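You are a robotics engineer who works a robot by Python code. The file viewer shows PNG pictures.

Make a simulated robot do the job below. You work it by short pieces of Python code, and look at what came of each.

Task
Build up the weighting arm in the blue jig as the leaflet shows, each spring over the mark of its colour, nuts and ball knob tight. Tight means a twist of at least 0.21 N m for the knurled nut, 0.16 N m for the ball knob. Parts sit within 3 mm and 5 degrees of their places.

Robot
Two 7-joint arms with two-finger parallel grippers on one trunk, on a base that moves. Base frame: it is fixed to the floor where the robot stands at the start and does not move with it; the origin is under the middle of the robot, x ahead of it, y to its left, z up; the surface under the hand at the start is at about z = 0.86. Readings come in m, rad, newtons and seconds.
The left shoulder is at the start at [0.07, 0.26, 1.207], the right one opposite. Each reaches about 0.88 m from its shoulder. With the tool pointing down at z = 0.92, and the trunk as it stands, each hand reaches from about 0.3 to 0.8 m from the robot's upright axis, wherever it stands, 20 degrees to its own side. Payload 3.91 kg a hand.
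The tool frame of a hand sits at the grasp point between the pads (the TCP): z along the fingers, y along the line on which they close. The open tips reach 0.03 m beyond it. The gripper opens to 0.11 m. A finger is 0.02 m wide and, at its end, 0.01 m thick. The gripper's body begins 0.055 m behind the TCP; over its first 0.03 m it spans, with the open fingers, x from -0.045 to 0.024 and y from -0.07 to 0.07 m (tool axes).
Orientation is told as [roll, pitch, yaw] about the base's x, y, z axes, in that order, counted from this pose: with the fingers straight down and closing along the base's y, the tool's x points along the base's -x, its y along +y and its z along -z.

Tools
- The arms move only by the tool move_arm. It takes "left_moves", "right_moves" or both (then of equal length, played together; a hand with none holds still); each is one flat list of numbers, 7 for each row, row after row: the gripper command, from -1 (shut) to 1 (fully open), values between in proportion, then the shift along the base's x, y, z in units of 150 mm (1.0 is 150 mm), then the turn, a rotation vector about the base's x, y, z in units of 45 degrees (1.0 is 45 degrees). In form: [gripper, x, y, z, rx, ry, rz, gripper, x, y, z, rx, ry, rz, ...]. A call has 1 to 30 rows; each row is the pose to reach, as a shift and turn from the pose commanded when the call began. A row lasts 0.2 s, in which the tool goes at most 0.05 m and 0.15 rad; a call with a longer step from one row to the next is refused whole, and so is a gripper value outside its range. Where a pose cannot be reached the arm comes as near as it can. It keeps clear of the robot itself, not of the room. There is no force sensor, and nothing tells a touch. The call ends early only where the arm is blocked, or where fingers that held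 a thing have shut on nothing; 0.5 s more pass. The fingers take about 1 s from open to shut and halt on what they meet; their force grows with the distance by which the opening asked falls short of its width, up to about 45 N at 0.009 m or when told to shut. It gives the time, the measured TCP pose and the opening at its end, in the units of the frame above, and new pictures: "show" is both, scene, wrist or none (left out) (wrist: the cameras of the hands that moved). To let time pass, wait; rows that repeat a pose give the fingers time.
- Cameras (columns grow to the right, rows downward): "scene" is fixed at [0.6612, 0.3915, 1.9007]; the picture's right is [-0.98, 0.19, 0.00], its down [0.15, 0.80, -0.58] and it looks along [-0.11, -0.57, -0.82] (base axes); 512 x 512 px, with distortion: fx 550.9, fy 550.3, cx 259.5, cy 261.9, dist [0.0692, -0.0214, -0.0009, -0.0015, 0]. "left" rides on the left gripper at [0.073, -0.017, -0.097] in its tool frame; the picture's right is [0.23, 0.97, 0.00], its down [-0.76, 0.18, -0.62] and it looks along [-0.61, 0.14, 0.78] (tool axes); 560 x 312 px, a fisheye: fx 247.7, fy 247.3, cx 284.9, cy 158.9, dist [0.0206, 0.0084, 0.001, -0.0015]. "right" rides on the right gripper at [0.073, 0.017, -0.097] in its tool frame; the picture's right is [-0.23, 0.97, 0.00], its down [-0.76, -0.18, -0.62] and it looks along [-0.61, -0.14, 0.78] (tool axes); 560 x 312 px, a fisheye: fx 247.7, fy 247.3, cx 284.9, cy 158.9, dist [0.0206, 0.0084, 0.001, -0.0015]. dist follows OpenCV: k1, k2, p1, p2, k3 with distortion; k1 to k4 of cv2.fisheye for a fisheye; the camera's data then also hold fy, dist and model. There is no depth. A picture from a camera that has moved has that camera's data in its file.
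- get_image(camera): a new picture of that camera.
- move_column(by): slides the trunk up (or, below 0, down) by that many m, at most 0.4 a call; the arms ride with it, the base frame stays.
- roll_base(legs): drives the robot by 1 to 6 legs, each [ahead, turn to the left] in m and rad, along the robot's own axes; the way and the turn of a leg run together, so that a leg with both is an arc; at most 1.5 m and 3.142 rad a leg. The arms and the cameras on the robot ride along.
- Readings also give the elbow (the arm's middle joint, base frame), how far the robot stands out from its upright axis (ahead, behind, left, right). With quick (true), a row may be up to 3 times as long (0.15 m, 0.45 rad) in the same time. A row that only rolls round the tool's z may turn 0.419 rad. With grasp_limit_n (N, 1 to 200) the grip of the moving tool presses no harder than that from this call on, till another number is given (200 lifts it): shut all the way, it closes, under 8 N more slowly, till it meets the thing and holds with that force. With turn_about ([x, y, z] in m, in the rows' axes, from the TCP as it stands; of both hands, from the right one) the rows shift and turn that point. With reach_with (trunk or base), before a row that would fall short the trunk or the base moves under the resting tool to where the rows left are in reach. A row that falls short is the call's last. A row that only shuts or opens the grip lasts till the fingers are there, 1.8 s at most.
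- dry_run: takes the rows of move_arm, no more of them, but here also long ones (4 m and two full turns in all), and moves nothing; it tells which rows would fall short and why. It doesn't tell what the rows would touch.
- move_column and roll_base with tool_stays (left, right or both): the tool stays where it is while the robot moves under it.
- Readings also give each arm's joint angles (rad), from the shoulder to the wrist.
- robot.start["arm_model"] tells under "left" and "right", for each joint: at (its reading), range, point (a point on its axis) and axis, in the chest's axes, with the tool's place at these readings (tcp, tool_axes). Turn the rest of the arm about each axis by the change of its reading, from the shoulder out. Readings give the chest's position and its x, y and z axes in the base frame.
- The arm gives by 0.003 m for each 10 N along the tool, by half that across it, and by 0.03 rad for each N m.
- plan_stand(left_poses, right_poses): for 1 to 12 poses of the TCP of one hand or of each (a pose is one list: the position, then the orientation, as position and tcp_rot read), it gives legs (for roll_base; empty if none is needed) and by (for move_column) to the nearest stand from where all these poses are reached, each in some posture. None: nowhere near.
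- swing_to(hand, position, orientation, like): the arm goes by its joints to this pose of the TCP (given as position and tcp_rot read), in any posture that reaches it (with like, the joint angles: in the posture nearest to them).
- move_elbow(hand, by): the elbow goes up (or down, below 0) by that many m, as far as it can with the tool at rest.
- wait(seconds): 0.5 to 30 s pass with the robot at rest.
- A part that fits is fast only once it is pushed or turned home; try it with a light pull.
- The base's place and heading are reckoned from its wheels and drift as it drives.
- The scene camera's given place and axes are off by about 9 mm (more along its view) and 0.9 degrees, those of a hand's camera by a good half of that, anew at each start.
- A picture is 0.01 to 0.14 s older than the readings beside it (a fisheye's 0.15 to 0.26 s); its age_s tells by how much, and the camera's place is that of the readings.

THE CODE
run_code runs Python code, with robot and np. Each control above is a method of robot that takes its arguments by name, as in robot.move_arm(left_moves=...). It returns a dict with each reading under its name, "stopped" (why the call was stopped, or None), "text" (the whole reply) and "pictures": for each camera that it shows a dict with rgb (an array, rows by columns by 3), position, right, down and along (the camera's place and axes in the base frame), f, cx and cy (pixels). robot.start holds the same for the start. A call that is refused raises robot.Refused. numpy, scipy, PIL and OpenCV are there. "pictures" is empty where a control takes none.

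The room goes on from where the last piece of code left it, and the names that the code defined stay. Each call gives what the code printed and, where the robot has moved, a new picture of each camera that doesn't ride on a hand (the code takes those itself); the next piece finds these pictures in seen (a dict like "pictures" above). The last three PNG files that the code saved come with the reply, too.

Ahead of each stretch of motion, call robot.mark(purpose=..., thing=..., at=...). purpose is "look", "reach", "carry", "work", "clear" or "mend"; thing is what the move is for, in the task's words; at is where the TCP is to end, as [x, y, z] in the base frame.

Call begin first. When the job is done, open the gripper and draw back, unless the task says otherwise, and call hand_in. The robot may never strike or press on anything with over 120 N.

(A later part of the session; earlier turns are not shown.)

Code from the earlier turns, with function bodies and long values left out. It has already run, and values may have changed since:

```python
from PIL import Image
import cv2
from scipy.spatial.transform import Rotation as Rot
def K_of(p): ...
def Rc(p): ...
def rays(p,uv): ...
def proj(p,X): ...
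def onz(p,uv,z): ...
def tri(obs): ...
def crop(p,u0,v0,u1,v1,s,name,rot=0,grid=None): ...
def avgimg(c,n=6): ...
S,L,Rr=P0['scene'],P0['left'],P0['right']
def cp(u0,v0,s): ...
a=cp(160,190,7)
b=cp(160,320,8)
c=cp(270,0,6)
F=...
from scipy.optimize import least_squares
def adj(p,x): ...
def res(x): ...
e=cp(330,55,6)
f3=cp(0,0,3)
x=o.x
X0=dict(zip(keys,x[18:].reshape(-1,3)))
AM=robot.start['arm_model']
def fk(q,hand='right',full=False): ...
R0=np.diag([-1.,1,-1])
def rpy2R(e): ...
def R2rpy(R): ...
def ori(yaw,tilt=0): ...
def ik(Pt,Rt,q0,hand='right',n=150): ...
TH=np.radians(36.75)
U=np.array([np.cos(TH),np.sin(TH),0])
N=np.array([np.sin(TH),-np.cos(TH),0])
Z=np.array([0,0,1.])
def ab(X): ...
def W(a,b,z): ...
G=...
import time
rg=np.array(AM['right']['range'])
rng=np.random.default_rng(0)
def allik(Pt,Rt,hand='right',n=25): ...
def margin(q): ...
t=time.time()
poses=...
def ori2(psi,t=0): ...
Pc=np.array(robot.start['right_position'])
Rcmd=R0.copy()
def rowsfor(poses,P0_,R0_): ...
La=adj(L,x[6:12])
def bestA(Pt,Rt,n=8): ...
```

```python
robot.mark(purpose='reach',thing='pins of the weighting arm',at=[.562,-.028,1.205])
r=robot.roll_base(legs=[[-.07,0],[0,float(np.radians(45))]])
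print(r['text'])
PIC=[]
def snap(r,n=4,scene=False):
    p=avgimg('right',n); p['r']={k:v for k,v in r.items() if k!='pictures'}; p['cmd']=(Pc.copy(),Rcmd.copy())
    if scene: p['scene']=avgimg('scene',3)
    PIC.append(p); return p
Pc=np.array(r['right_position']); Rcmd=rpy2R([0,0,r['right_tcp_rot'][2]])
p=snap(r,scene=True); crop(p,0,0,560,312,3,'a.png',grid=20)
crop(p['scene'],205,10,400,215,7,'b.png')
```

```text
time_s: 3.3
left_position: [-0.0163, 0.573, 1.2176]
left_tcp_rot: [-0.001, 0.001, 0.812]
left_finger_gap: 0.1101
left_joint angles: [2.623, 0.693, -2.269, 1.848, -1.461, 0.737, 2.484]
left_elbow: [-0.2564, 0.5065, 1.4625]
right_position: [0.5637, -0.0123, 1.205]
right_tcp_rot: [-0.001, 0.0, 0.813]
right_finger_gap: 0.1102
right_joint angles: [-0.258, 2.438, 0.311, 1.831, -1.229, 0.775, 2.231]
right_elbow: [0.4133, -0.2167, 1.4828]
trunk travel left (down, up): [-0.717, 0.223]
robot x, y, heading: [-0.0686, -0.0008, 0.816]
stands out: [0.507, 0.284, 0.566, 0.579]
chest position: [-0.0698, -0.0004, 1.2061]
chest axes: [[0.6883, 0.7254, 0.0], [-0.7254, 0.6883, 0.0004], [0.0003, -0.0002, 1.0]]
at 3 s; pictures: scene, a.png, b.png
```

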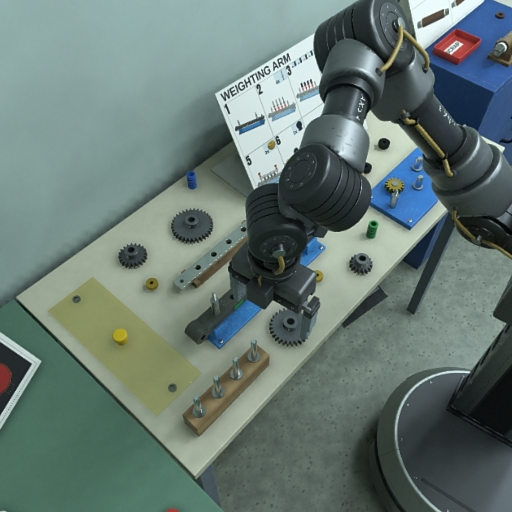

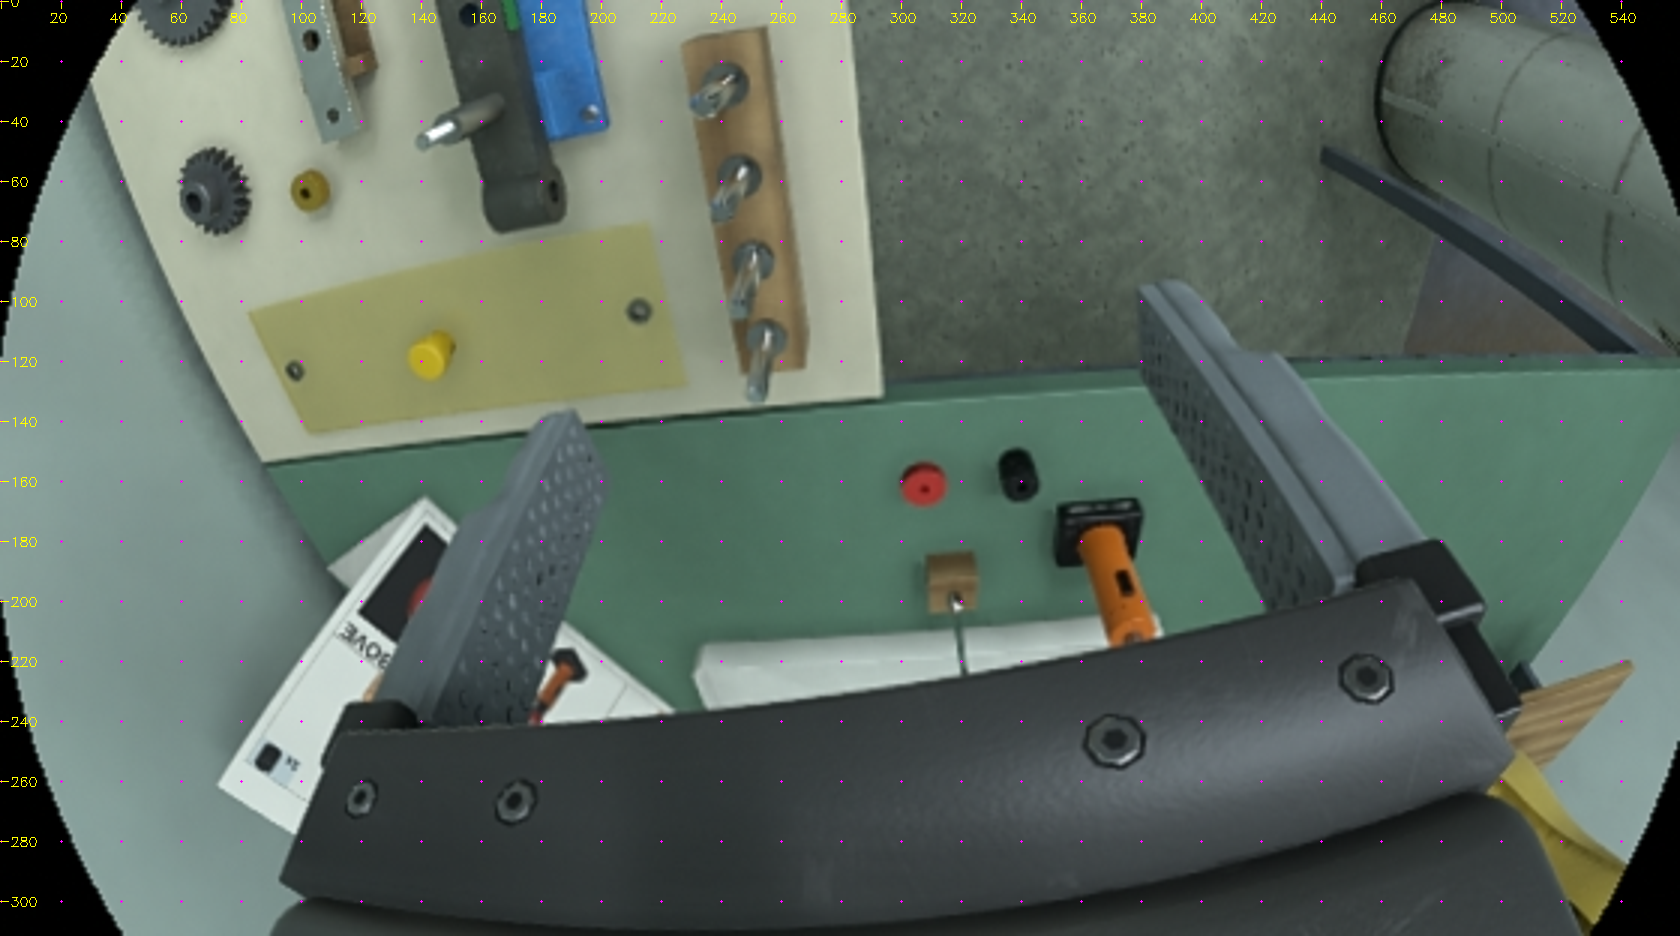

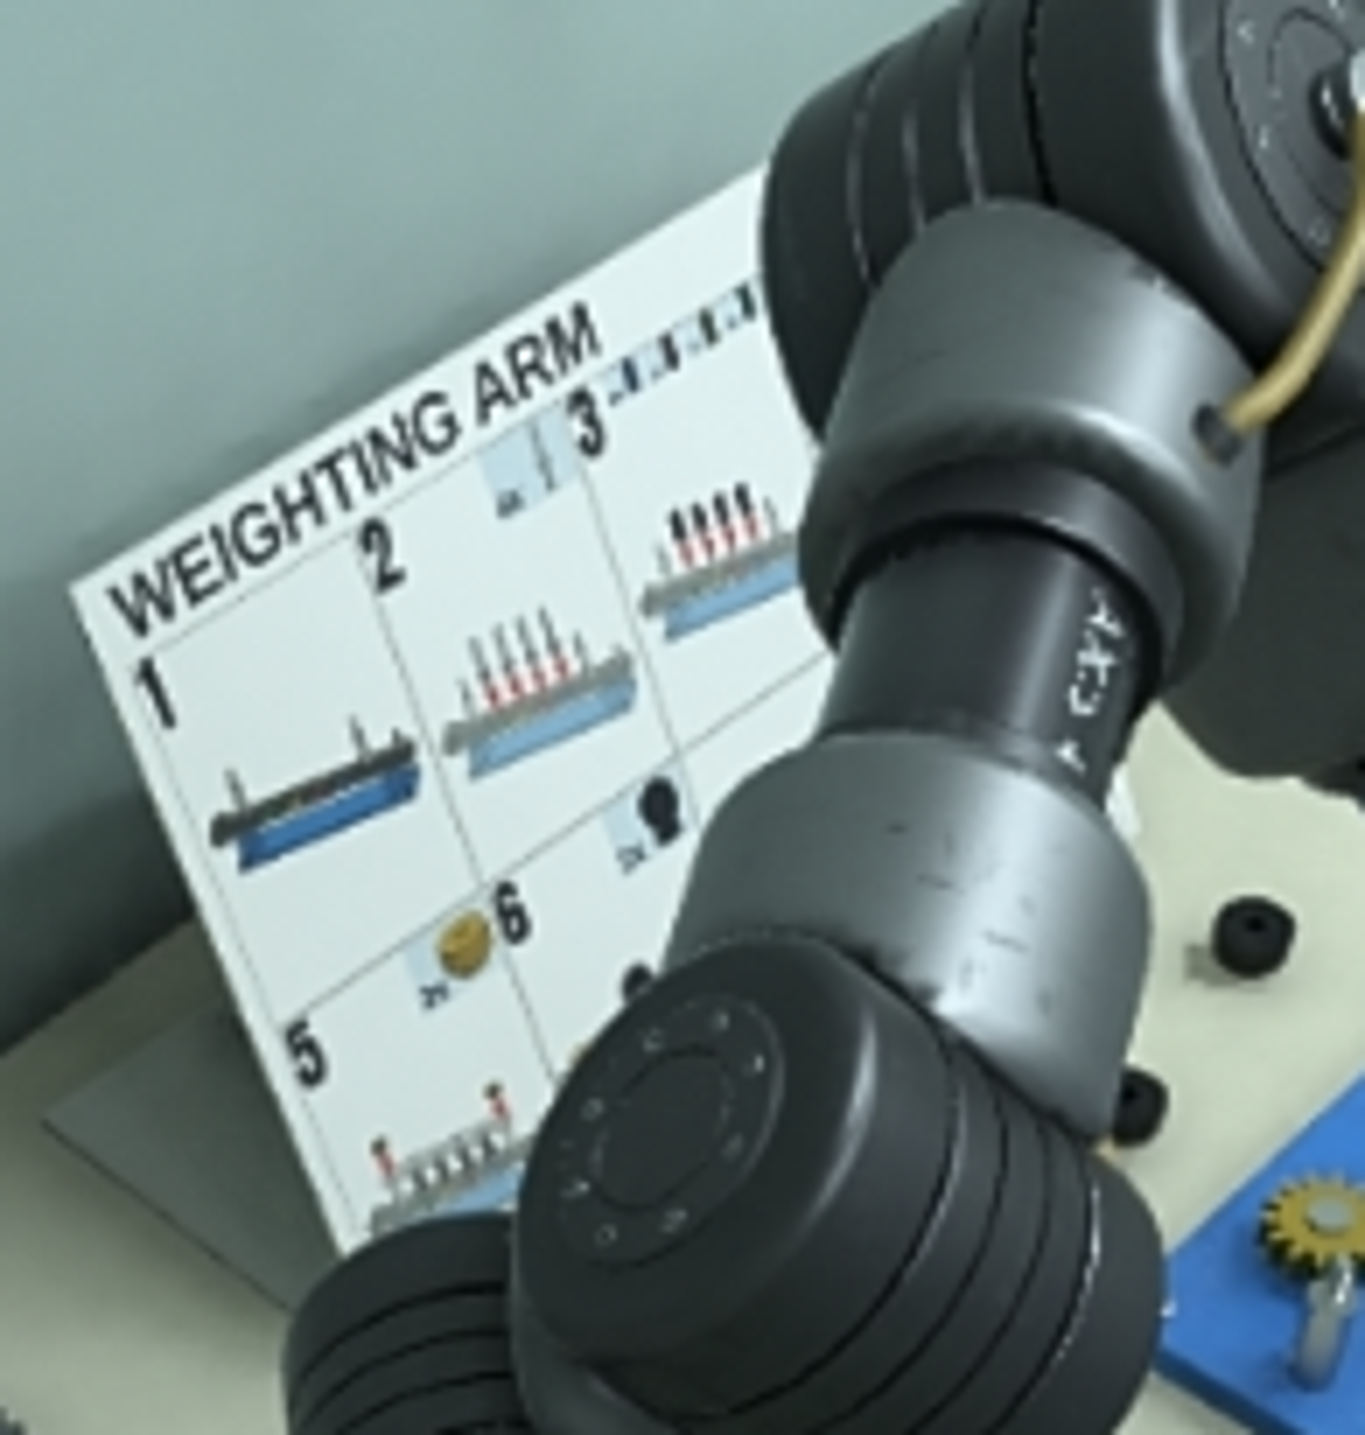

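```python
xr=x[12:18].copy(); xs=x[:6].copy()
pa=adj(PIC[0],xr)
for k,uv in [('hG',f3(470,14)),('b5',f3(333,115)),('b4',f3(311,39)),('scr',f3(590,113)),('cov',f3(638,311)),('p1top',f3(701,107)),('p4top',f3(757,393))]:
    print(k,(onz(pa,uv,X0[k][2])[0]-X0[k]).round(4))
from scipy.spatial.transform import Slerp
GR=1.0; PSI=180+np.degrees(.8125)-360; TILT=0.
Rcmd=ori2(PSI,0)
def gcmd(gap): return float(np.clip(gap/.055-1,-1,1))
def plan(wps,vmax=.04,wmax=.13,blend=True,ease=True):
    """wps: list of (P,psi,tilt,g,[vmax]) ; returns sampled states"""
    st=[np.r_[Pc,PSI,TILT,GR]]; T=[0.]
    for w in wps:
        s=np.r_[w[0],w[1],w[2],w[3]]; d=s-st[-1]; v=w[4] if len(w)>4 else vmax
        T.append(T[-1]+max(np.linalg.norm(d[:3])/v,np.radians(np.hypot(d[3],d[4]))/wmax,1e-3)); st.append(s)
    st=np.array(st); T=np.array(T)
    ea=1. if ease else 0.
    n=int(np.ceil(T[-1]+ea)); ts=np.linspace(-ea/2,T[-1]+ea/2,n+1)[1:]
    out=[]
    for t in ts:
        tt=t+np.linspace(-ea/2,ea/2,21)
        out.append(np.array([np.interp(tt,T,st[:,j]).mean() for j in range(6)]))
    out[-1]=st[-1]
    return out
def play(states,dry=False,**kw):
    global Pc,Rcmd,PSI,TILT,GR
    if dry:
        s=states if len(states)<=30 else [states[int(i)] for i in np.linspace(0,len(states)-1,30).round()]
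        return robot.dry_run(right_moves=rowsfor([(q[5],q[:3],ori2(q[3],q[4])) for q in s],Pc,Rcmd))['text']
    for i in range(0,len(states),30):
        ch=states[i:i+30]
        r=robot.move_arm(right_moves=rowsfor([(float(np.clip(q[5],-1,1)),q[:3],ori2(q[3],q[4])) for q in ch],Pc,Rcmd),**kw)
        q=ch[-1]; Pc=q[:3].copy(); PSI,TILT,GR=q[3:6]; Rcmd=ori2(PSI,TILT)
        rep(r)
        if r['stopped']: print('STOPPED',r['text']); break
    return r
LOG=[]
def rep(r):
    dp=np.array(r['right_position'])-Pc; dr=Rot.from_matrix(rpy2R(r['right_tcp_rot'])@Rcmd.T).as_rotvec()
    LOG.append((Pc.copy(),PSI,TILT,dp,dr,r['right_joint angles']))
    print('t',r['time_s'],'cmd ab',ab(Pc).round(4),'psi %.1f tilt %.1f'%(PSI,TILT),'err ab mm',(ab(dp)*1e3).round(1),'mrad',(ab(dr)*1e3).round(1),'gap',r['right_finger_gap'],'q',r['right_joint angles'],'cz',r['chest position'][2])
def go(wps,dry=False,pk={},**kw): return play(plan(wps,**pk),dry,**kw)
PS=-53.25
print(go([(W(.52,.33,1.12),PS,0,0),(W(.418,.413,.98),PS,0,0),(W(.418,.413,1.06),PS,0,0),(W(.538,.197,1.06),PS,0,0),(W(.538,.197,1.0),PS,0,0),(W(.538,.197,1.06),PS,0,0),(W(.418,.563,1.06),PS,0,0),(W(.418,.563,.98),PS,0,0)],dry=True))
```

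```text
hG [0.0032 0.0131 0.    ]
b5 [0.0044 0.0163 0.    ]
b4 [0.0049 0.0152 0.    ]
scr [0.0014 0.0135 0.    ]
cov [0.0002 0.0159 0.    ]
p1top [0.0015 0.0123 0.    ]
p4top [-0.003   0.0155  0.    ]
every row is in reach
at 3 s; pictures: scene
```

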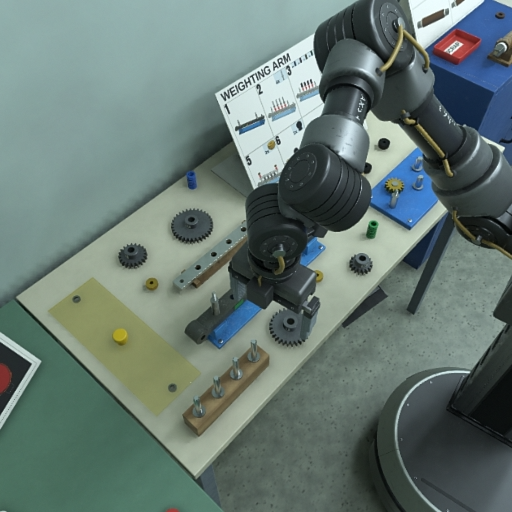

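```python
def setTH(d):
    global TH,U,N,PS
    TH=np.radians(d); U=np.array([np.cos(TH),np.sin(TH),0]); N=np.array([np.sin(TH),-np.cos(TH),0]); PS=d-90
setTH(37.95)
tgt=W(.52,.33,1.10)
robot.mark(purpose='look',thing='holes of the weighting arm, on the way to the first pin',at=tgt.tolist())
r=go([(tgt,PS,0,gcmd(.04))])
p=snap(r,scene=True); crop(p,0,0,560,312,3,'a.png',grid=20)
```

```text
t 6.0 cmd ab [0.52 0.33 1.1 ] psi -52.0 tilt 0.0 err ab mm [ 0.6 -0.6 -0.9] mrad [ 1.   7.  -2.2] gap 0.0397 q [0.192, 2.18, -0.377, 1.948, -1.199, 0.504, 0.449] cz 1.2061
at 6 s; pictures: scene, a.png
```

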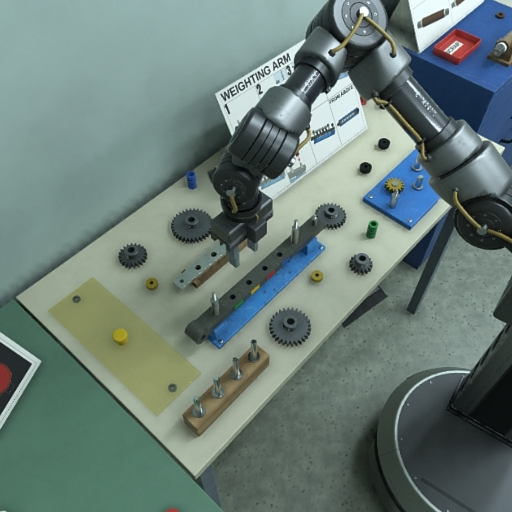

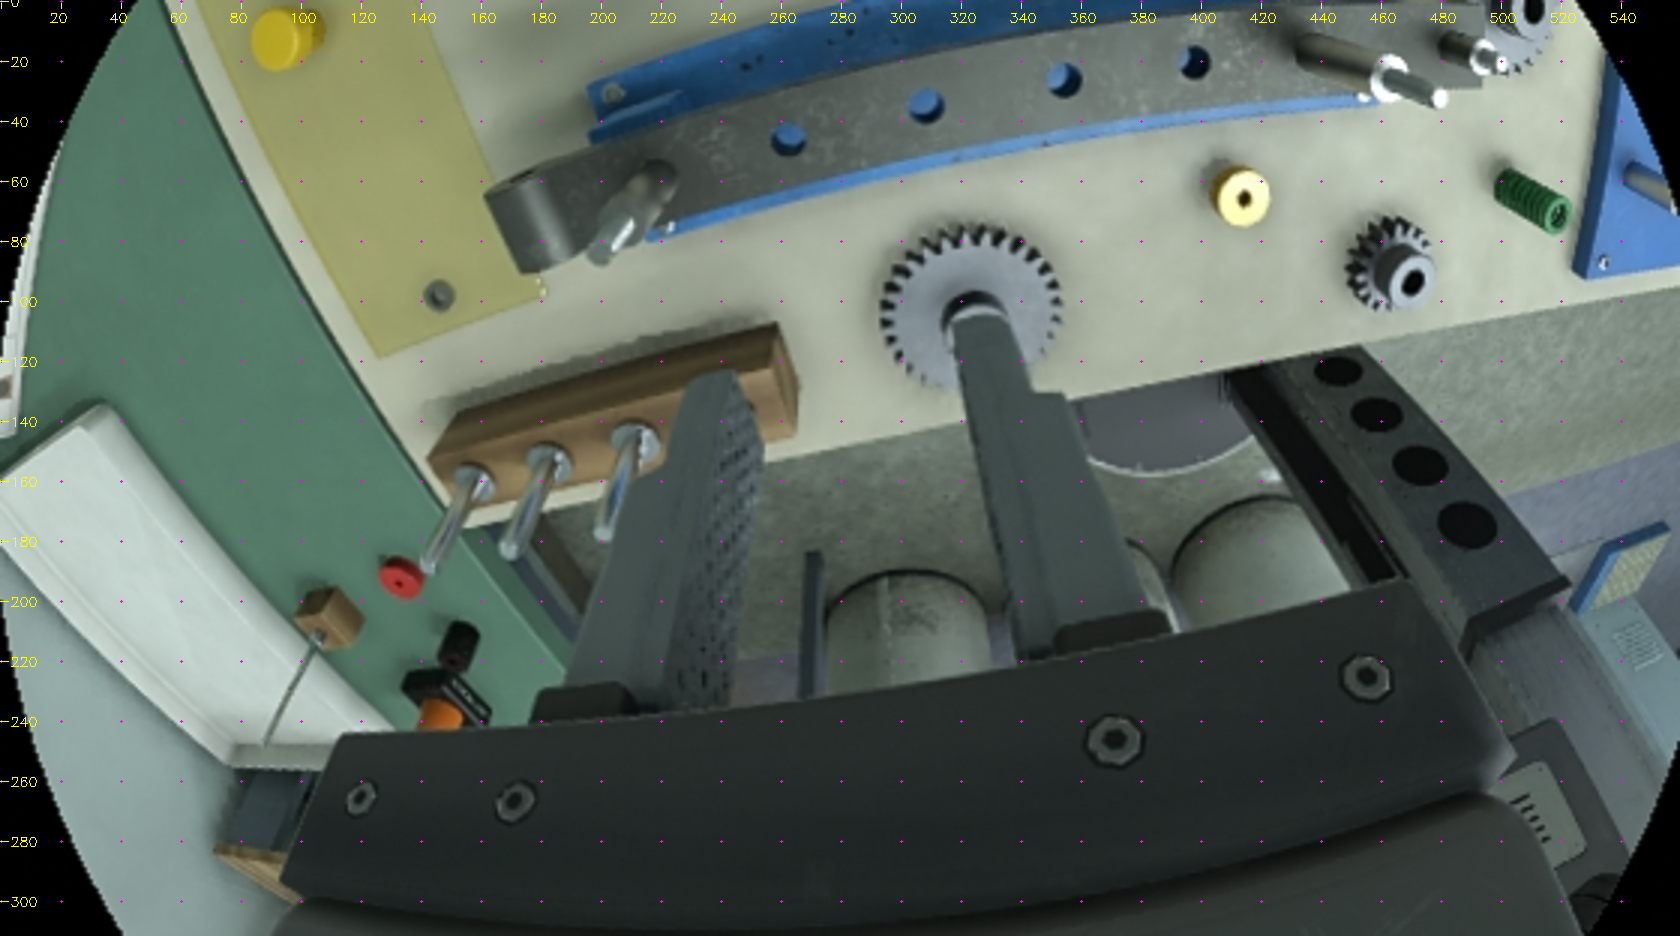

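```python
pa=adj(PIC[1],xr)
for k,uv in [('hG',f3(788,139)),('hY',f3(926,105)),('hR',f3(1064,79)),('hB',f3(1194,62)),('p2top',f3(604,533)),('p4top',f3(428,568)),('cov',f3(439,295))]:
    print(k,ab(onz(pa,uv,X0[k][2])[0]).round(4))
tgt=W(.419,.413,1.022)
robot.mark(purpose='reach',thing='first pin',at=W(.419,.413,.975).tolist())
r=go([(W(.45,.39,1.07),PS,0,gcmd(.036)),(tgt,PS,0,gcmd(.036))])
p=snap(r,scene=True); crop(p,0,0,560,312,3,'a.png',grid=20)
```

```text
hG [0.5378 0.3454 0.9271]
hY [0.5382 0.2955 0.9271]
hR [0.5385 0.2455 0.9271]
hB [0.5385 0.1956 0.9271]
p2top [0.4163 0.4599 0.9737]
p4top [0.416  0.5605 0.9737]
cov [0.5065 0.5524 0.8642]
t 7.5 cmd ab [0.419 0.413 1.022] psi -52.0 tilt 0.0 err ab mm [-0.3 -1.8  1.8] mrad [ 0.   0.  -7.1] gap 0.0368 q [-0.391, 2.162, 0.086, 2.004, -1.009, 0.344, 0.831] cz 1.2061
at 8 s; pictures: scene, a.png
```

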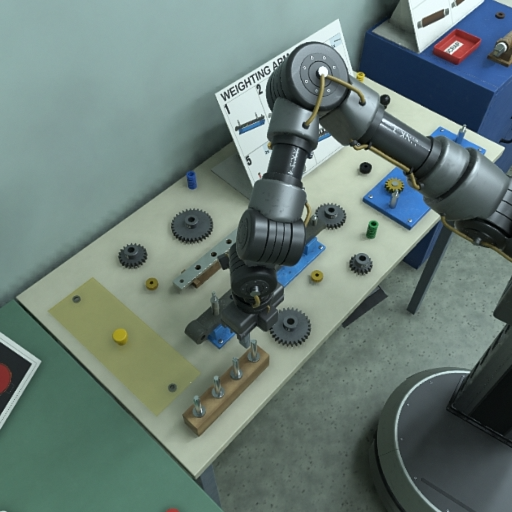

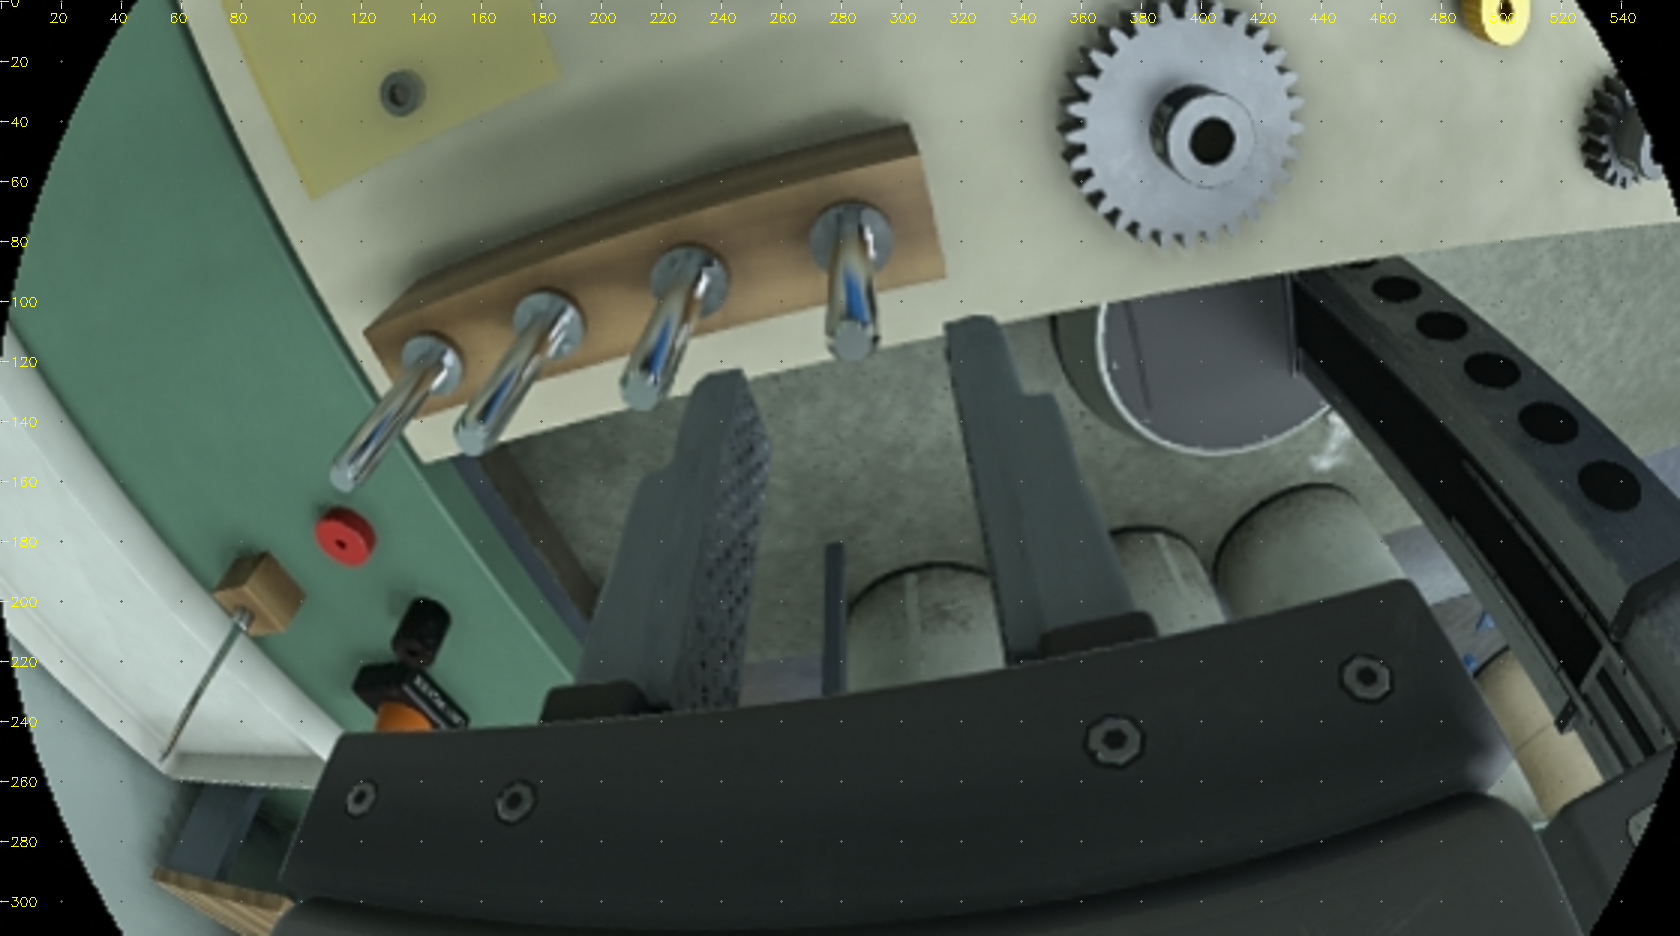

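```python
from scipy.ndimage import map_coordinates,gaussian_filter1d
def samp(p,X):
    uv=proj(p,X.reshape(-1,3)); im=p['rgb'].astype(float)
    return np.stack([map_coordinates(im[...,c],[uv[:,1],uv[:,0]],order=3,mode='nearest') for c in range(3)],-1).reshape(X.shape[:-1]+(3,))
def rect(p,C,h,n=200,e1=None,e2=None):
    e1=-U if e1 is None else e1; e2=-N if e2 is None else e2
    g=(np.arange(n)+.5)/n*2*h-h
    return np.clip(samp(p,C+g[None,:,None]*e1+g[:,None,None]*e2),0,255).astype(np.uint8).copy()
MON=[]
def circ(p,C,R,band=.45,arc=None,fixR=False,lab='',it=3,sign=0):
    C=np.array(C,float); R_=R
    th=np.radians(np.arange(0,360,6.) if arc is None else np.arange(arc[0],arc[1],4.))
    d=p['position']-C; th=th+np.arctan2(d[1],d[0])      # 0 = towards the camera
    E=np.stack([np.cos(th),np.sin(th),0*th],1)
    for i in range(it):
        rr=R+np.linspace(-1,1,61)*band*R_*(1 if i==0 else .7)
        I=samp(p,C+E[:,None,:]*rr[None,:,None]); g=np.gradient(I,axis=1)
        g=np.linalg.norm(g,axis=2) if sign==0 else np.maximum(sign*g.sum(2),0)
        g=gaussian_filter1d(g,1.5,axis=1); j=g.argmax(1); w=g.max(1); w=np.minimum(w/np.median(w),1)*((j>0)&(j<60))
        Q=C+E*rr[j][:,None]
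        f=lambda v:w*(np.hypot(Q[:,0]-C[0]-v[0],Q[:,1]-C[1]-v[1])-(R_ if fixR else v[2]))/.0002
        o=least_squares(f,[0,0,R],loss='cauchy',x_scale=.001); sd=np.median(np.abs(f(o.x)))*.2
        C=C+np.r_[o.x[:2],0]; R=R_ if fixR else o.x[2]
    h=R_*2; im=rect(p,C,h)
    for q in Q: cv2.circle(im,(int((-(q-C)@U/h+1)*100),int((-(q-C)@N/h+1)*100)),1,(255,0,0),-1)
    cv2.circle(im,(100,100),int(R/h*100),(0,255,0),1); cv2.putText(im,'%s R%.2f s%.2f'%(lab,R*1e3,sd),(2,14),0,.45,(255,255,0),1); MON.append(im)
    return C,R
def mon(name='m.png',cols=7):
    global MON
    L_=MON+[np.zeros_like(MON[0])]*(-len(MON)%cols if len(MON)>cols else 0)
    Image.fromarray(np.vstack([np.hstack(L_[i:i+cols]) for i in range(0,len(L_),cols)])).save(name); MON=[]
CAM={'S':S,'L':L,'R':Rr,0:PIC[0],1:PIC[1],2:PIC[2]}
xl=x[6:12].copy()
def camadj(k): return adj(CAM[k],xs if k=='S' else xl if k=='L' else xr)
OBS={}  # (cam,pt)->(uv,sigma)
for k in F:
    for p_,uv in F[k]:
        ck='S' if p_ is S else 'L' if p_ is L else 'R'; OBS[ck,k]=(np.array(uv),.7 if 'top' in k or 'post' in k else .3)
def fit(ck,k,uv,z,R,sig=.15,**kw):
    p=camadj(ck); C,R=circ(p,onz(p,uv,z)[0],R,lab='%s %s'%(ck,k),**kw); OBS[ck,k]=(proj(p,C)[0],sig); return C,R
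for k in ['hB','hR','hY','hG']:
    for ck in 'SR': fit(ck,k,OBS[ck,k][0],.927,.0055,sign=1)
for k,uv in [('hG',f3(788,139)),('hY',f3(926,105)),('hR',f3(1064,79)),('hB',f3(1194,62))]: fit(1,k,uv,.927,.0055,band=.25)
fit(0,'hG',f3(470,14),.927,.0055,sign=1)
for ck in 'SRL': fit(ck,'g1',OBS[ck,'g1'][0],.8917,.008,sign=1)
fit(2,'g1',f3(1212,139),.8917,.008,sign=1)
for ck,uv in [('S',OBS['S','cov'][0]),('R',OBS['R','cov'][0]),('L',OBS['L','cov'][0]),(0,f3(638,311)),(1,f3(439,295)),(2,f3(402,92))]: fit(ck,'cov',uv,.8642,.009,sign=1,band=.3,sig=.25)
for ck,uvs in [('S',[b(750,295),b(611,432),b(465,577),b(314,728)]),(0,[f3(726,84),f3(740,176),f3(753,261),f3(766,339)]),(1,[None,f3(635,443),f3(549,464),f3(474,483)]),(2,[f3(851,240),f3(689,281),f3(548,324),f3(432,365)])]:
    for i,uv in enumerate(uvs):
        if uv: fit(ck,'c%d'%(i+1),uv,.903,.012,band=.2,arc=(-125,125),sig=.3)
fit('S','nut1',a(1099,595),.877,.004,sign=1); fit(1,'nut1',f3(1244,198),.877,.004,sign=1)
fit('S','nut2',f3(455,848),.877,.004,sign=1); fit('R','nut2',c(634,1021),.877,.004,sign=1); fit(0,'nut2',f3(305,192),.877,.004,sign=1)
fit('S','g3',e(195,1219),.8917,.008,sign=1); fit(1,'g3',f3(1413,282),.8917,.008,sign=1)
fit(0,'b5',f3(333,115),.889,.0045,sign=1,sig=.3); fit(0,'b4',f3(311,39),.889,.006,sign=1,sig=.3)
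mon(cols=8)
```

```text
at 8 s; pictures: m.png
```

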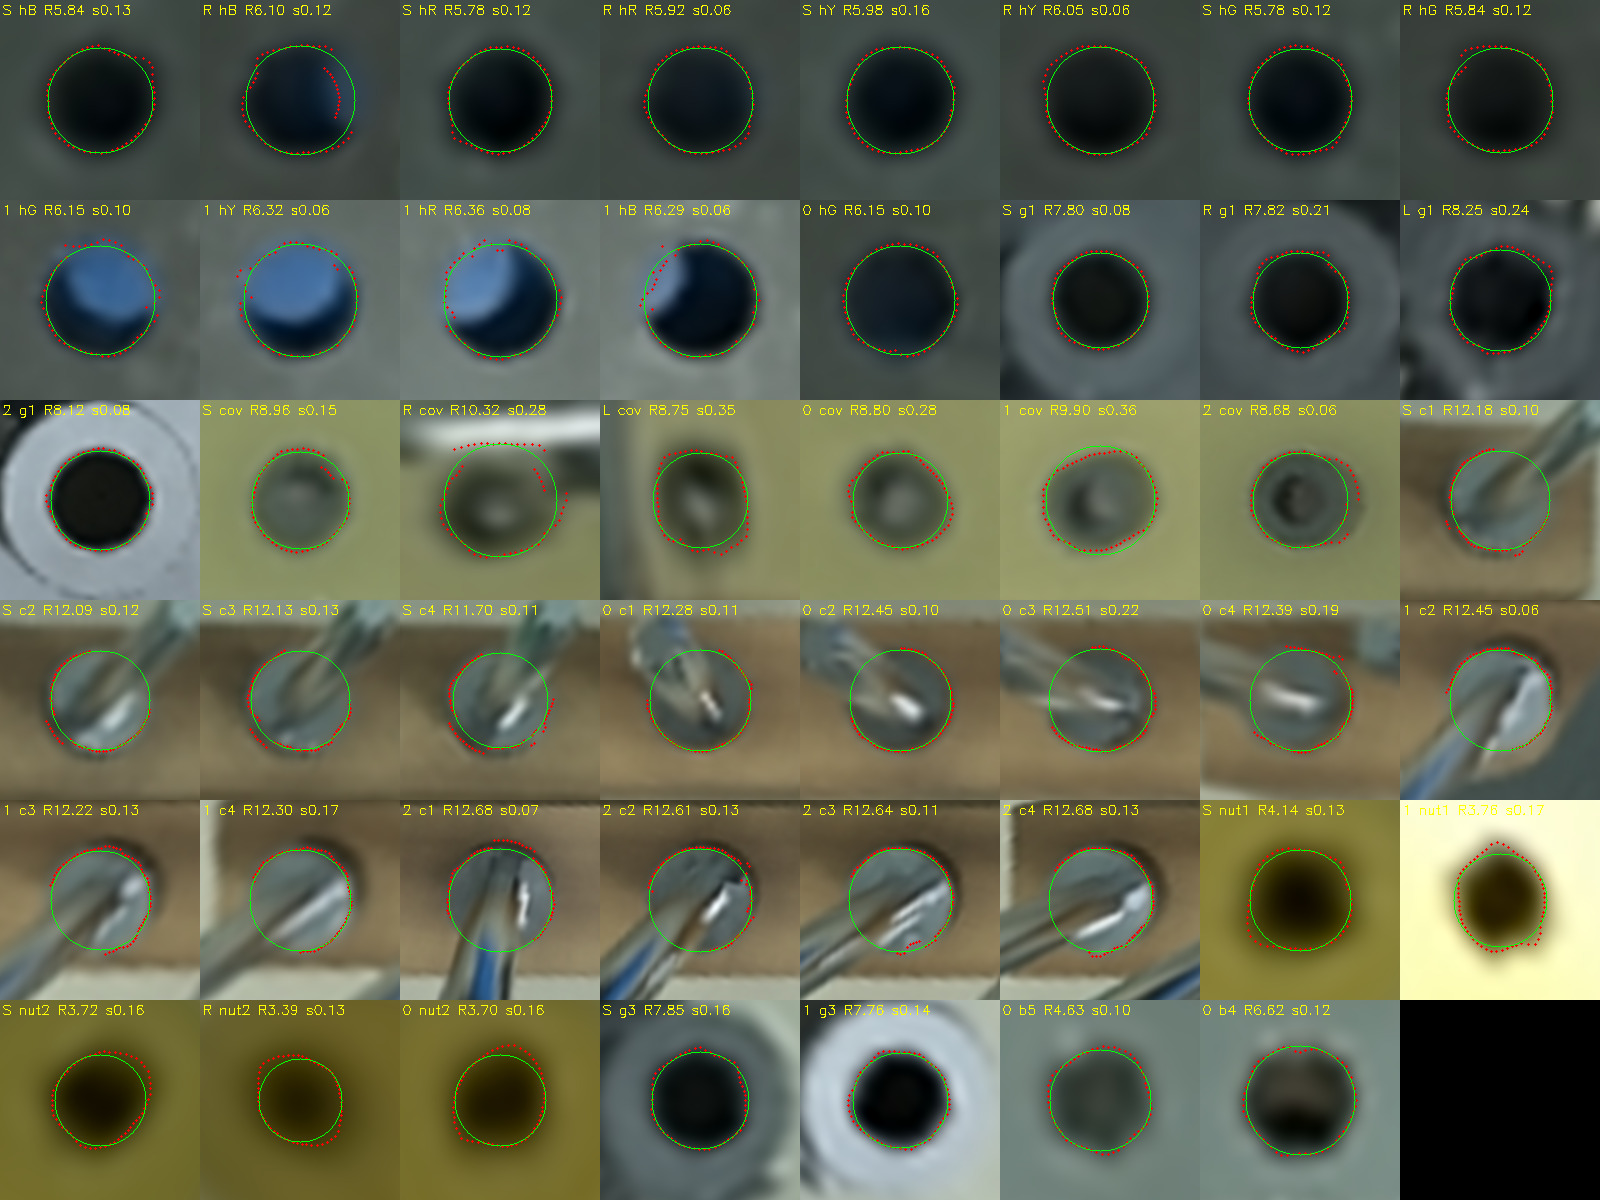

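```python
crop(PIC[2],100,30,360,170,6,'a.png',grid=10)
crop(PIC[2],220,60,350,170,11,'b.png',grid=10)
def cr(p,u0,v0,u1,v1,s):
    crop(p,u0,v0,u1,v1,s,'/tmp/t.png',grid=10); return np.array(Image.open('/tmp/t.png'))
Image.fromarray(np.hstack([cr(PIC[0],160,100,215,190,10),cr(PIC[0],370,80,425,170,10),cr(PIC[0],215,0,300,150,6)])).save('c.png')
```

```text
at 8 s; pictures: b.png, t.png, c.png
```

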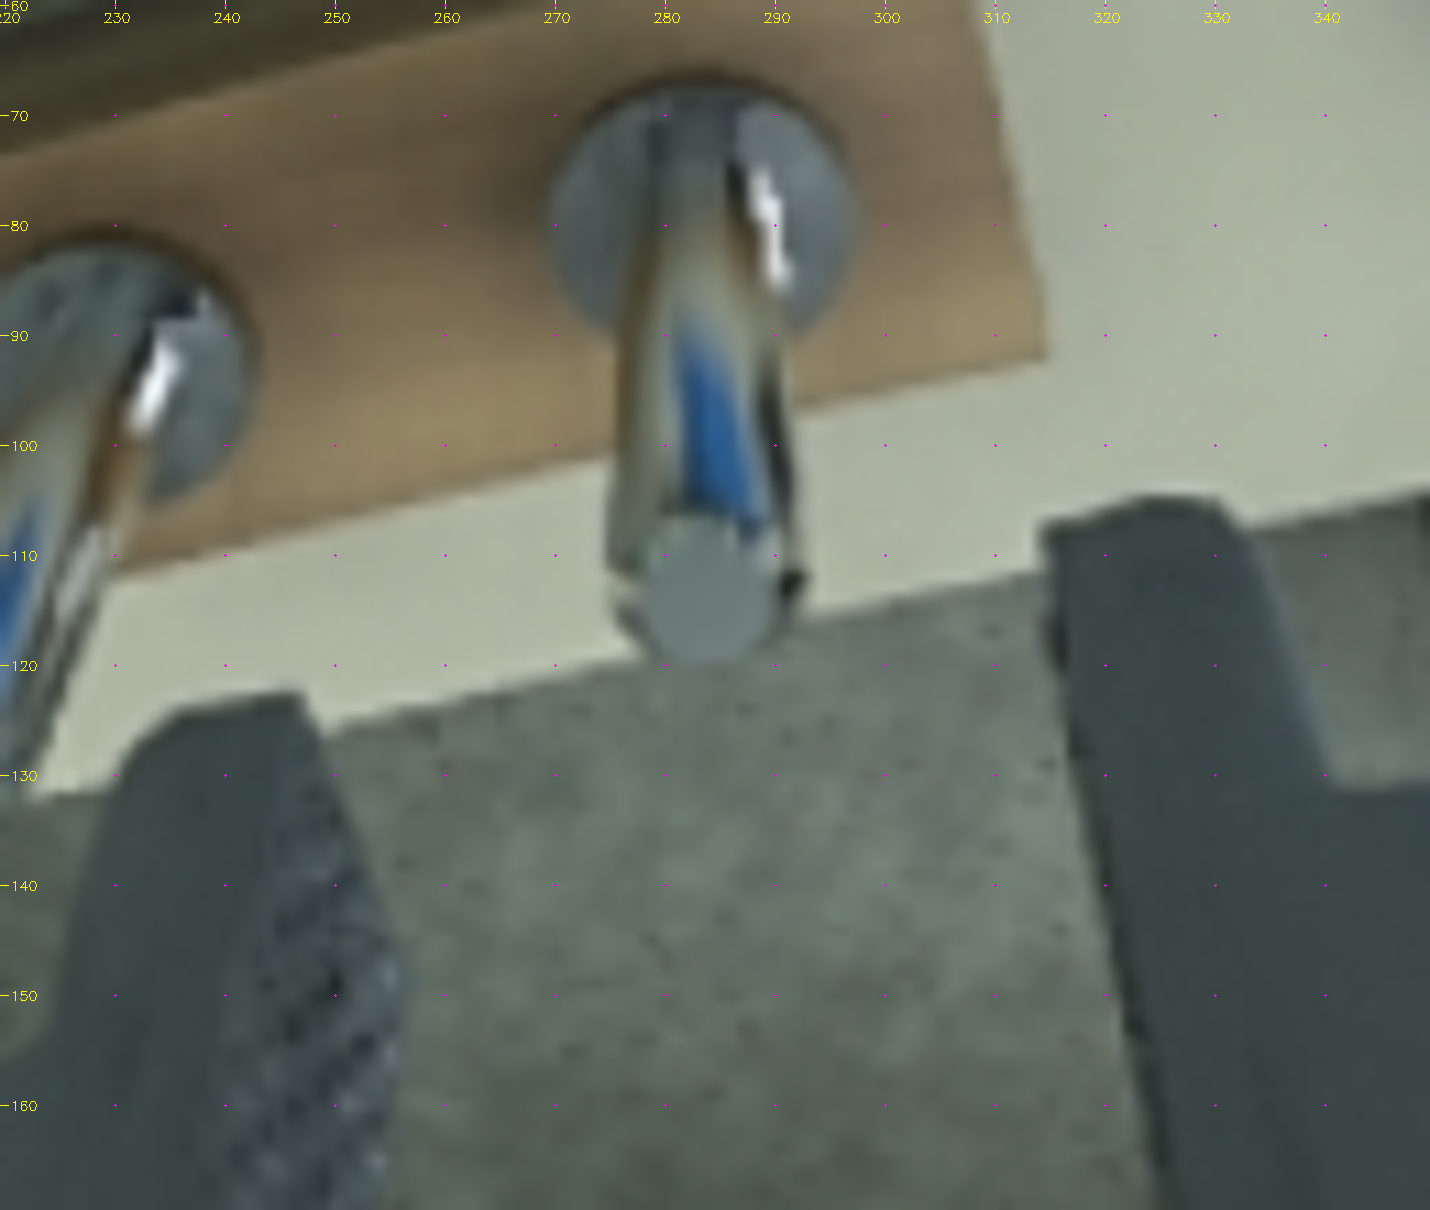

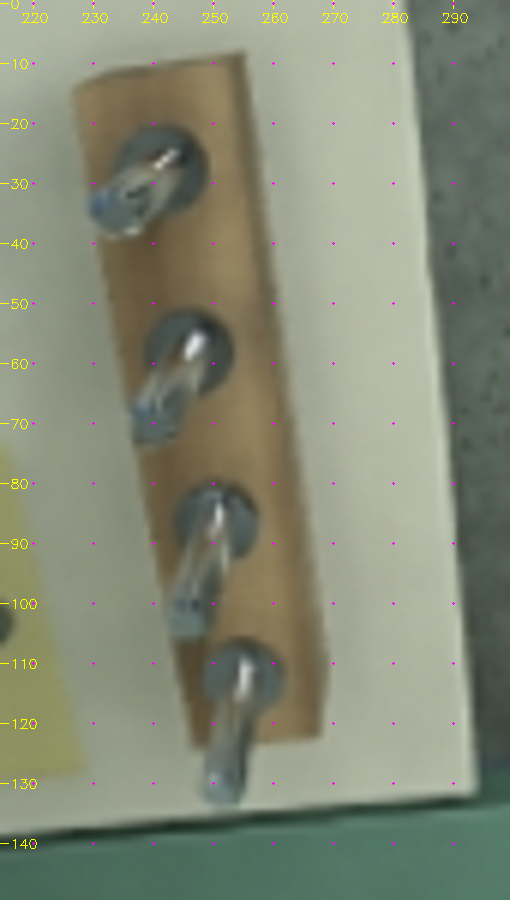

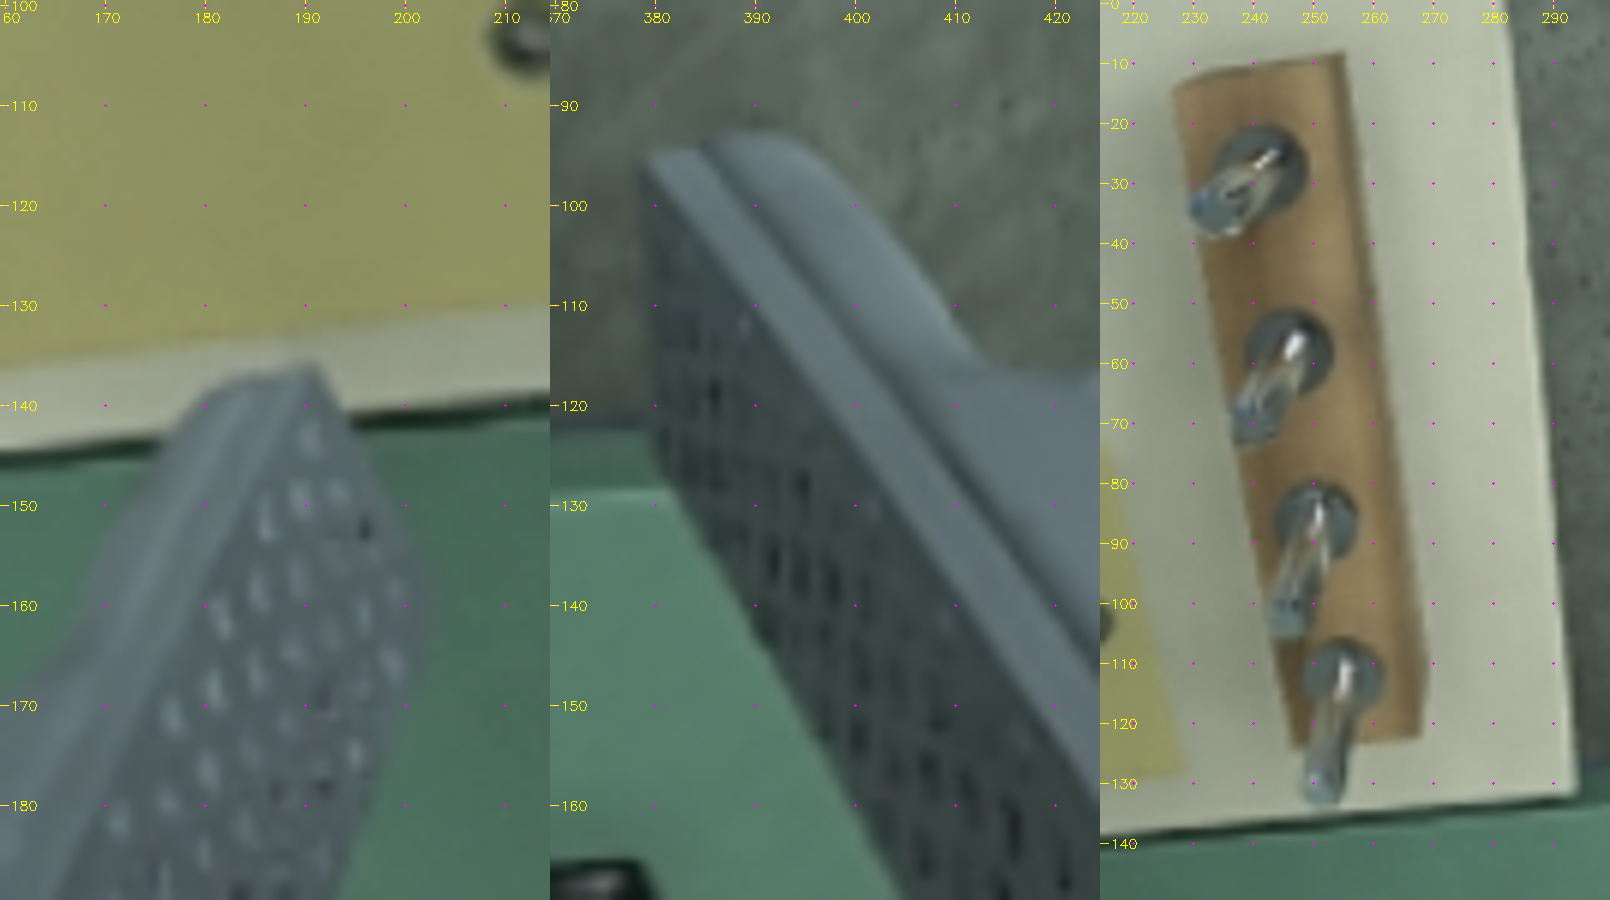

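```python
for p in PIC:
    T=rpy2R(p['r']['right_tcp_rot']); print((T.T@(p['position']-p['r']['right_position'])).round(5),Rot.from_matrix(T.T@Rc(p)).as_rotvec().round(4))
CT=np.mean([rpy2R(p['r']['right_tcp_rot']).T@(p['position']-p['r']['right_position']) for p in PIC],0)
CR=Rot.from_matrix([rpy2R(p['r']['right_tcp_rot']).T@Rc(p) for p in PIC]).mean().as_matrix()
TOOLCAM=dict(PIC[0]); TOOLCAM.update(position=CT,right=CR[:,0],down=CR[:,1],along=CR[:,2])
def toolpose(p):
    T=Rc(p)@CR.T; return p['position']-T@CT,T
FING=[(.1102,1,-1,(191.0,135.4),.3),(.1102,-1,-1,(203.4,159.5),.8),(.1102,1,1,(378.4,95.0),.3),(.1102,-1,1,(379.3,124.5),.8),(.0368,1,-1,(246.9,122.1),.3),(.0368,-1,-1,(256.8,149),.8),(.0368,1,1,(313.9,107.2),.3)]
for k in list(OBS):
    if k[1]=='cov': OBS[k]=(OBS[k][0],.7)
del OBS['R','cov']
OBS[1,'nut1']=(OBS[1,'nut1'][0],.3)
for ck,k,uv,sg in [(2,'p1top',(283.7,113.3),.25),(2,'p2top',f3(639,392),.6),(2,'p3top',f3(471,440),.6),(2,'p4top',f3(345,478),.6),
  (0,'p1top',(233.4,34.8),.5),(0,'p2top',(240,70.7),.5),(0,'p3top',(245.8,103),.5),(0,'p4top',(251.3,130.8),.5),
  (1,'p2top',f3(604,533),.6),(1,'p3top',f3(511,551),.6),(1,'p4top',f3(428,568),.6),
  (2,'blkA',(315.1,92.2),.3),(1,'blkA',f3(797,427),.4),('S','blkA',b(874,283),.4),(0,'blkA',(252.9,8.8),.6),
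  (2,'tc',f3(426,465),.5),(1,'tc',f3(468,527),.5),(0,'tc',(294,131.5),.4),('S','tc',f3(588,1425),.6),
  (0,'postG',f3(422,143),.6),(1,'postG',f3(599,255),.6),(1,'postB',f3(1440,98),.6),(0,'scr',f3(590,113),.4),(1,'scr',f3(666,228),.8)]: OBS[ck,k]=(np.array(uv),sg)
FRAME={'S':1,'L':1,'R':1}   # 0 = present frame
GROUPS=[['hB','hR','hY','hG'],['b%d'%i for i in range(6)],['p%dtop'%i for i in range(1,5)],['c%d'%i for i in range(1,5)],['postB','postG'],['g1','g2','g3'],['nut1','nut2']]
def wmove(p,d,c=None):
    q=dict(p); R=cv2.Rodrigues(np.array(d[3:],float))[0]; c=np.zeros(3) if c is None else c
    q['position']=c+R@(p['position']-c)+d[:3]
    for k in ['right','down','along']: q[k]=R@p[k]
    return q
XP={}
def BA(sp=.0003,sr=.0006,verbose=True):
    global xs,xl,xr,XP,CAMS,fw,fz
    pts=sorted({k[1] for k in OBS}); cks=list(CAM); nf=max(FRAME.values())
    def unpack(v):
        cams={}
        for i,ck in enumerate(cks):
            p=CAM[ck]
            if ck!='S': p=wmove(p,v[20+3*nf+6*i:26+3*nf+6*i],toolpose(p)[0] if ck!='L' else p['position'])
            p=adj(p,v[:6] if ck=='S' else v[6:12] if ck=='L' else v[12:18])
            f=FRAME.get(ck,0)
            if f: d=v[17+3*f:20+3*f]; p=wmove(p,np.array([d[0],d[1],0,0,0,d[2]]))
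            cams[ck]=p
        return cams,dict(zip(pts,v[20+3*nf+6*len(cks):].reshape(-1,3)))
    by={ck:[k[1] for k in OBS if k[0]==ck] for ck in cks}
    UV={ck:np.array([OBS[ck,k][0] for k in by[ck]]) for ck in cks}; SG={ck:np.array([[OBS[ck,k][1]] for k in by[ck]]) for ck in cks}
    def res(v):
        cams,X=unpack(v); r=[]
        for ck in cks: r.append(((proj(cams[ck],[X[k] for k in by[ck]])-UV[ck])/SG[ck]).ravel())
        tc=adj(TOOLCAM,v[12:18])
        for g,sx,sy,uv,sg in FING: r.append((proj(tc,[sx*(.01+v[18]),sy*g/2,.03+v[19]])[0]-uv)/sg)
        r+= [v[:3]/.006,v[3:6]/.01,v[6:9]/.003,v[9:12]/.006,v[12:15]/.003,v[15:18]/.006,v[18:20]/.0005,v[20:20+3*nf]/np.tile([.01,.01,.03],nf)]
        r.append(v[20+3*nf:20+3*nf+6*len(cks)]/np.tile([sp]*3+[sr]*3,len(cks)))
        for g in GROUPS:
            z=np.array([X[k][2] for k in g]); r.append((z-z.mean())/.0001)
        for g in [['postB','hB','hR','hY','hG','postG'],GROUPS[1]]:
            Y=np.array([X[k][:2] for k in g]); r.append((np.diff(Y,2,axis=0)/.00005).ravel())
        for i in range(1,5): r.append((X['c%d'%i][:2]-X['p%dtop'%i][:2])/.0002)
        return np.concatenate(r)
    X=[]
    for k in pts:
        if k in XP: X.append(XP[k]); continue
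        X.append(tri([(wmove(camadj(ck),np.array([0,0,0,0,0,.021*(FRAME.get(ck,0)==1)])),OBS[ck,kk][0]) for ck,kk in OBS if kk==k])[0])
    v0=np.r_[xs,xl,xr,0,0,0,0,.021,np.zeros(3*nf-3+6*len(cks)),np.concatenate(X)]
    o=least_squares(res,v0,x_scale=.001,method='lm'); o=least_squares(res,o.x,x_scale=.001,loss='soft_l1',f_scale=1.5,max_nfev=12); v=o.x
    xs,xl,xr=v[:6],v[6:12],v[12:18]; CAMS,XP=unpack(v); fw,fz=.01+v[18],.03+v[19]
    sd=np.sqrt(np.diag(np.linalg.inv(o.jac.T@o.jac)))
    print('cost',o.cost,len(o.fun)-len(v),'xr',(xr*1e3).round(2),'+-',(sd[12:18]*1e3).round(2),'fing',fw,fz,'frame',v[20:20+3*nf].round(4))
    print((v[20+3*nf:20+3*nf+6*len(cks)].reshape(-1,6)*1e3).round(2))
    for (ck,k),(uv,sg) in OBS.items():
        e_=proj(CAMS[ck],XP[k])[0]-uv
        if np.abs(e_).max()>2*sg: print('  res',ck,k,e_.round(2))
    if verbose:
        for k,s_ in zip(pts,sd[20+3*nf+6*len(cks):].reshape(-1,3)): print(k,ab(XP[k]).round(4),(s_*1e3).round(2))
BA()
```

```text
[ 0.07451  0.0171  -0.09752] [-0.4779 -0.6041  1.7261]
[ 0.07241  0.01779 -0.09733] [-0.4796 -0.602   1.7251]
[ 0.07365  0.01624 -0.098  ] [-0.48   -0.6035  1.7225]
cost 81.78600698702337 192 xr [ 0.54 -3.49  7.43  0.34 -0.7  11.88] +- [0.27 0.42 0.52 1.48 1.65 1.62] fing 0.00963952360958778 0.029843132060725197 frame [-0.0001 -0.0004  0.0256]
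[[-0.   -0.   -0.   -0.    0.   -0.  ]
 [-0.02 -0.04 -0.01 -0.05  0.02  0.03]
 [ 0.01  0.05  0.05  0.18  0.09 -0.03]
 [-0.12  0.17  0.05  0.1  -0.01  0.27]
 [ 0.38  0.36  0.54  0.46 -0.11 -1.47]
 [-0.18 -1.73 -1.91 -0.38  0.05  0.36]]
  res 0 c4 [0.07 0.77]
  res 1 blkA [-0.19  3.21]
  res 1 tc [-1.58  0.99]
b0 [0.6685 0.1276 0.8857] [0.94 0.91 1.24]
b1 [0.6682 0.1775 0.8857] [0.82 0.81 1.24]
b2 [0.668  0.2274 0.8857] [0.72 0.73 1.24]
b3 [0.6678 0.2774 0.8857] [0.65 0.68 1.24]
b4 [0.6675 0.3273 0.8857] [0.62 0.67 1.24]
b5 [0.6673 0.3772 0.8857] [0.63 0.7  1.24]
blkA [0.3978 0.3865 0.9018] [0.48 0.59 1.55]
c1 [0.418  0.4114 0.9088] [0.34 0.46 1.12]
c2 [0.418  0.4613 0.9088] [0.35 0.48 1.12]
c3 [0.4181 0.5109 0.9088] [0.42 0.53 1.12]
c4 [0.4179 0.5604 0.9088] [0.52 0.6  1.12]
cov [0.5069 0.5542 0.8615] [0.91 0.81 1.77]
g1 [0.4223 0.293  0.8886] [0.49 0.49 1.09]
g2 [0.7797 0.2411 0.8885] [1.02 1.01 1.1 ]
g3 [0.4099 0.057  0.8885] [1.09 0.93 1.1 ]
hB [0.5387 0.1977 0.9239] [0.63 0.61 1.03]
hG [0.5378 0.3472 0.9239] [0.37 0.41 1.03]
hR [0.5384 0.2476 0.9239] [0.52 0.52 1.04]
hY [0.5381 0.2974 0.9239] [0.43 0.45 1.04]
nut1 [0.4618 0.1544 0.874 ] [0.86 0.79 1.27]
nut2 [0.7202 0.421  0.874 ] [0.71 0.76 1.27]
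p1top [0.4182 0.4113 0.9703] [0.32 0.46 0.98]
p2top [0.4181 0.4613 0.9703] [0.38 0.49 0.98]
p3top [0.418  0.5109 0.9703] [0.44 0.54 0.98]
p4top [0.4179 0.5604 0.9703] [0.53 0.61 0.98]
postB [0.5389 0.1479 0.9985] [0.75 0.72 1.02]
postG [0.5376 0.3971 0.9985] [0.37 0.43 1.02]
scr [0.5047 0.4194 0.8707] [0.52 0.59 1.31]
tc [0.3533 0.6371 0.8579] [0.96 1.03 1.72]
at 8 s; pictures: none, as the robot has not moved
```

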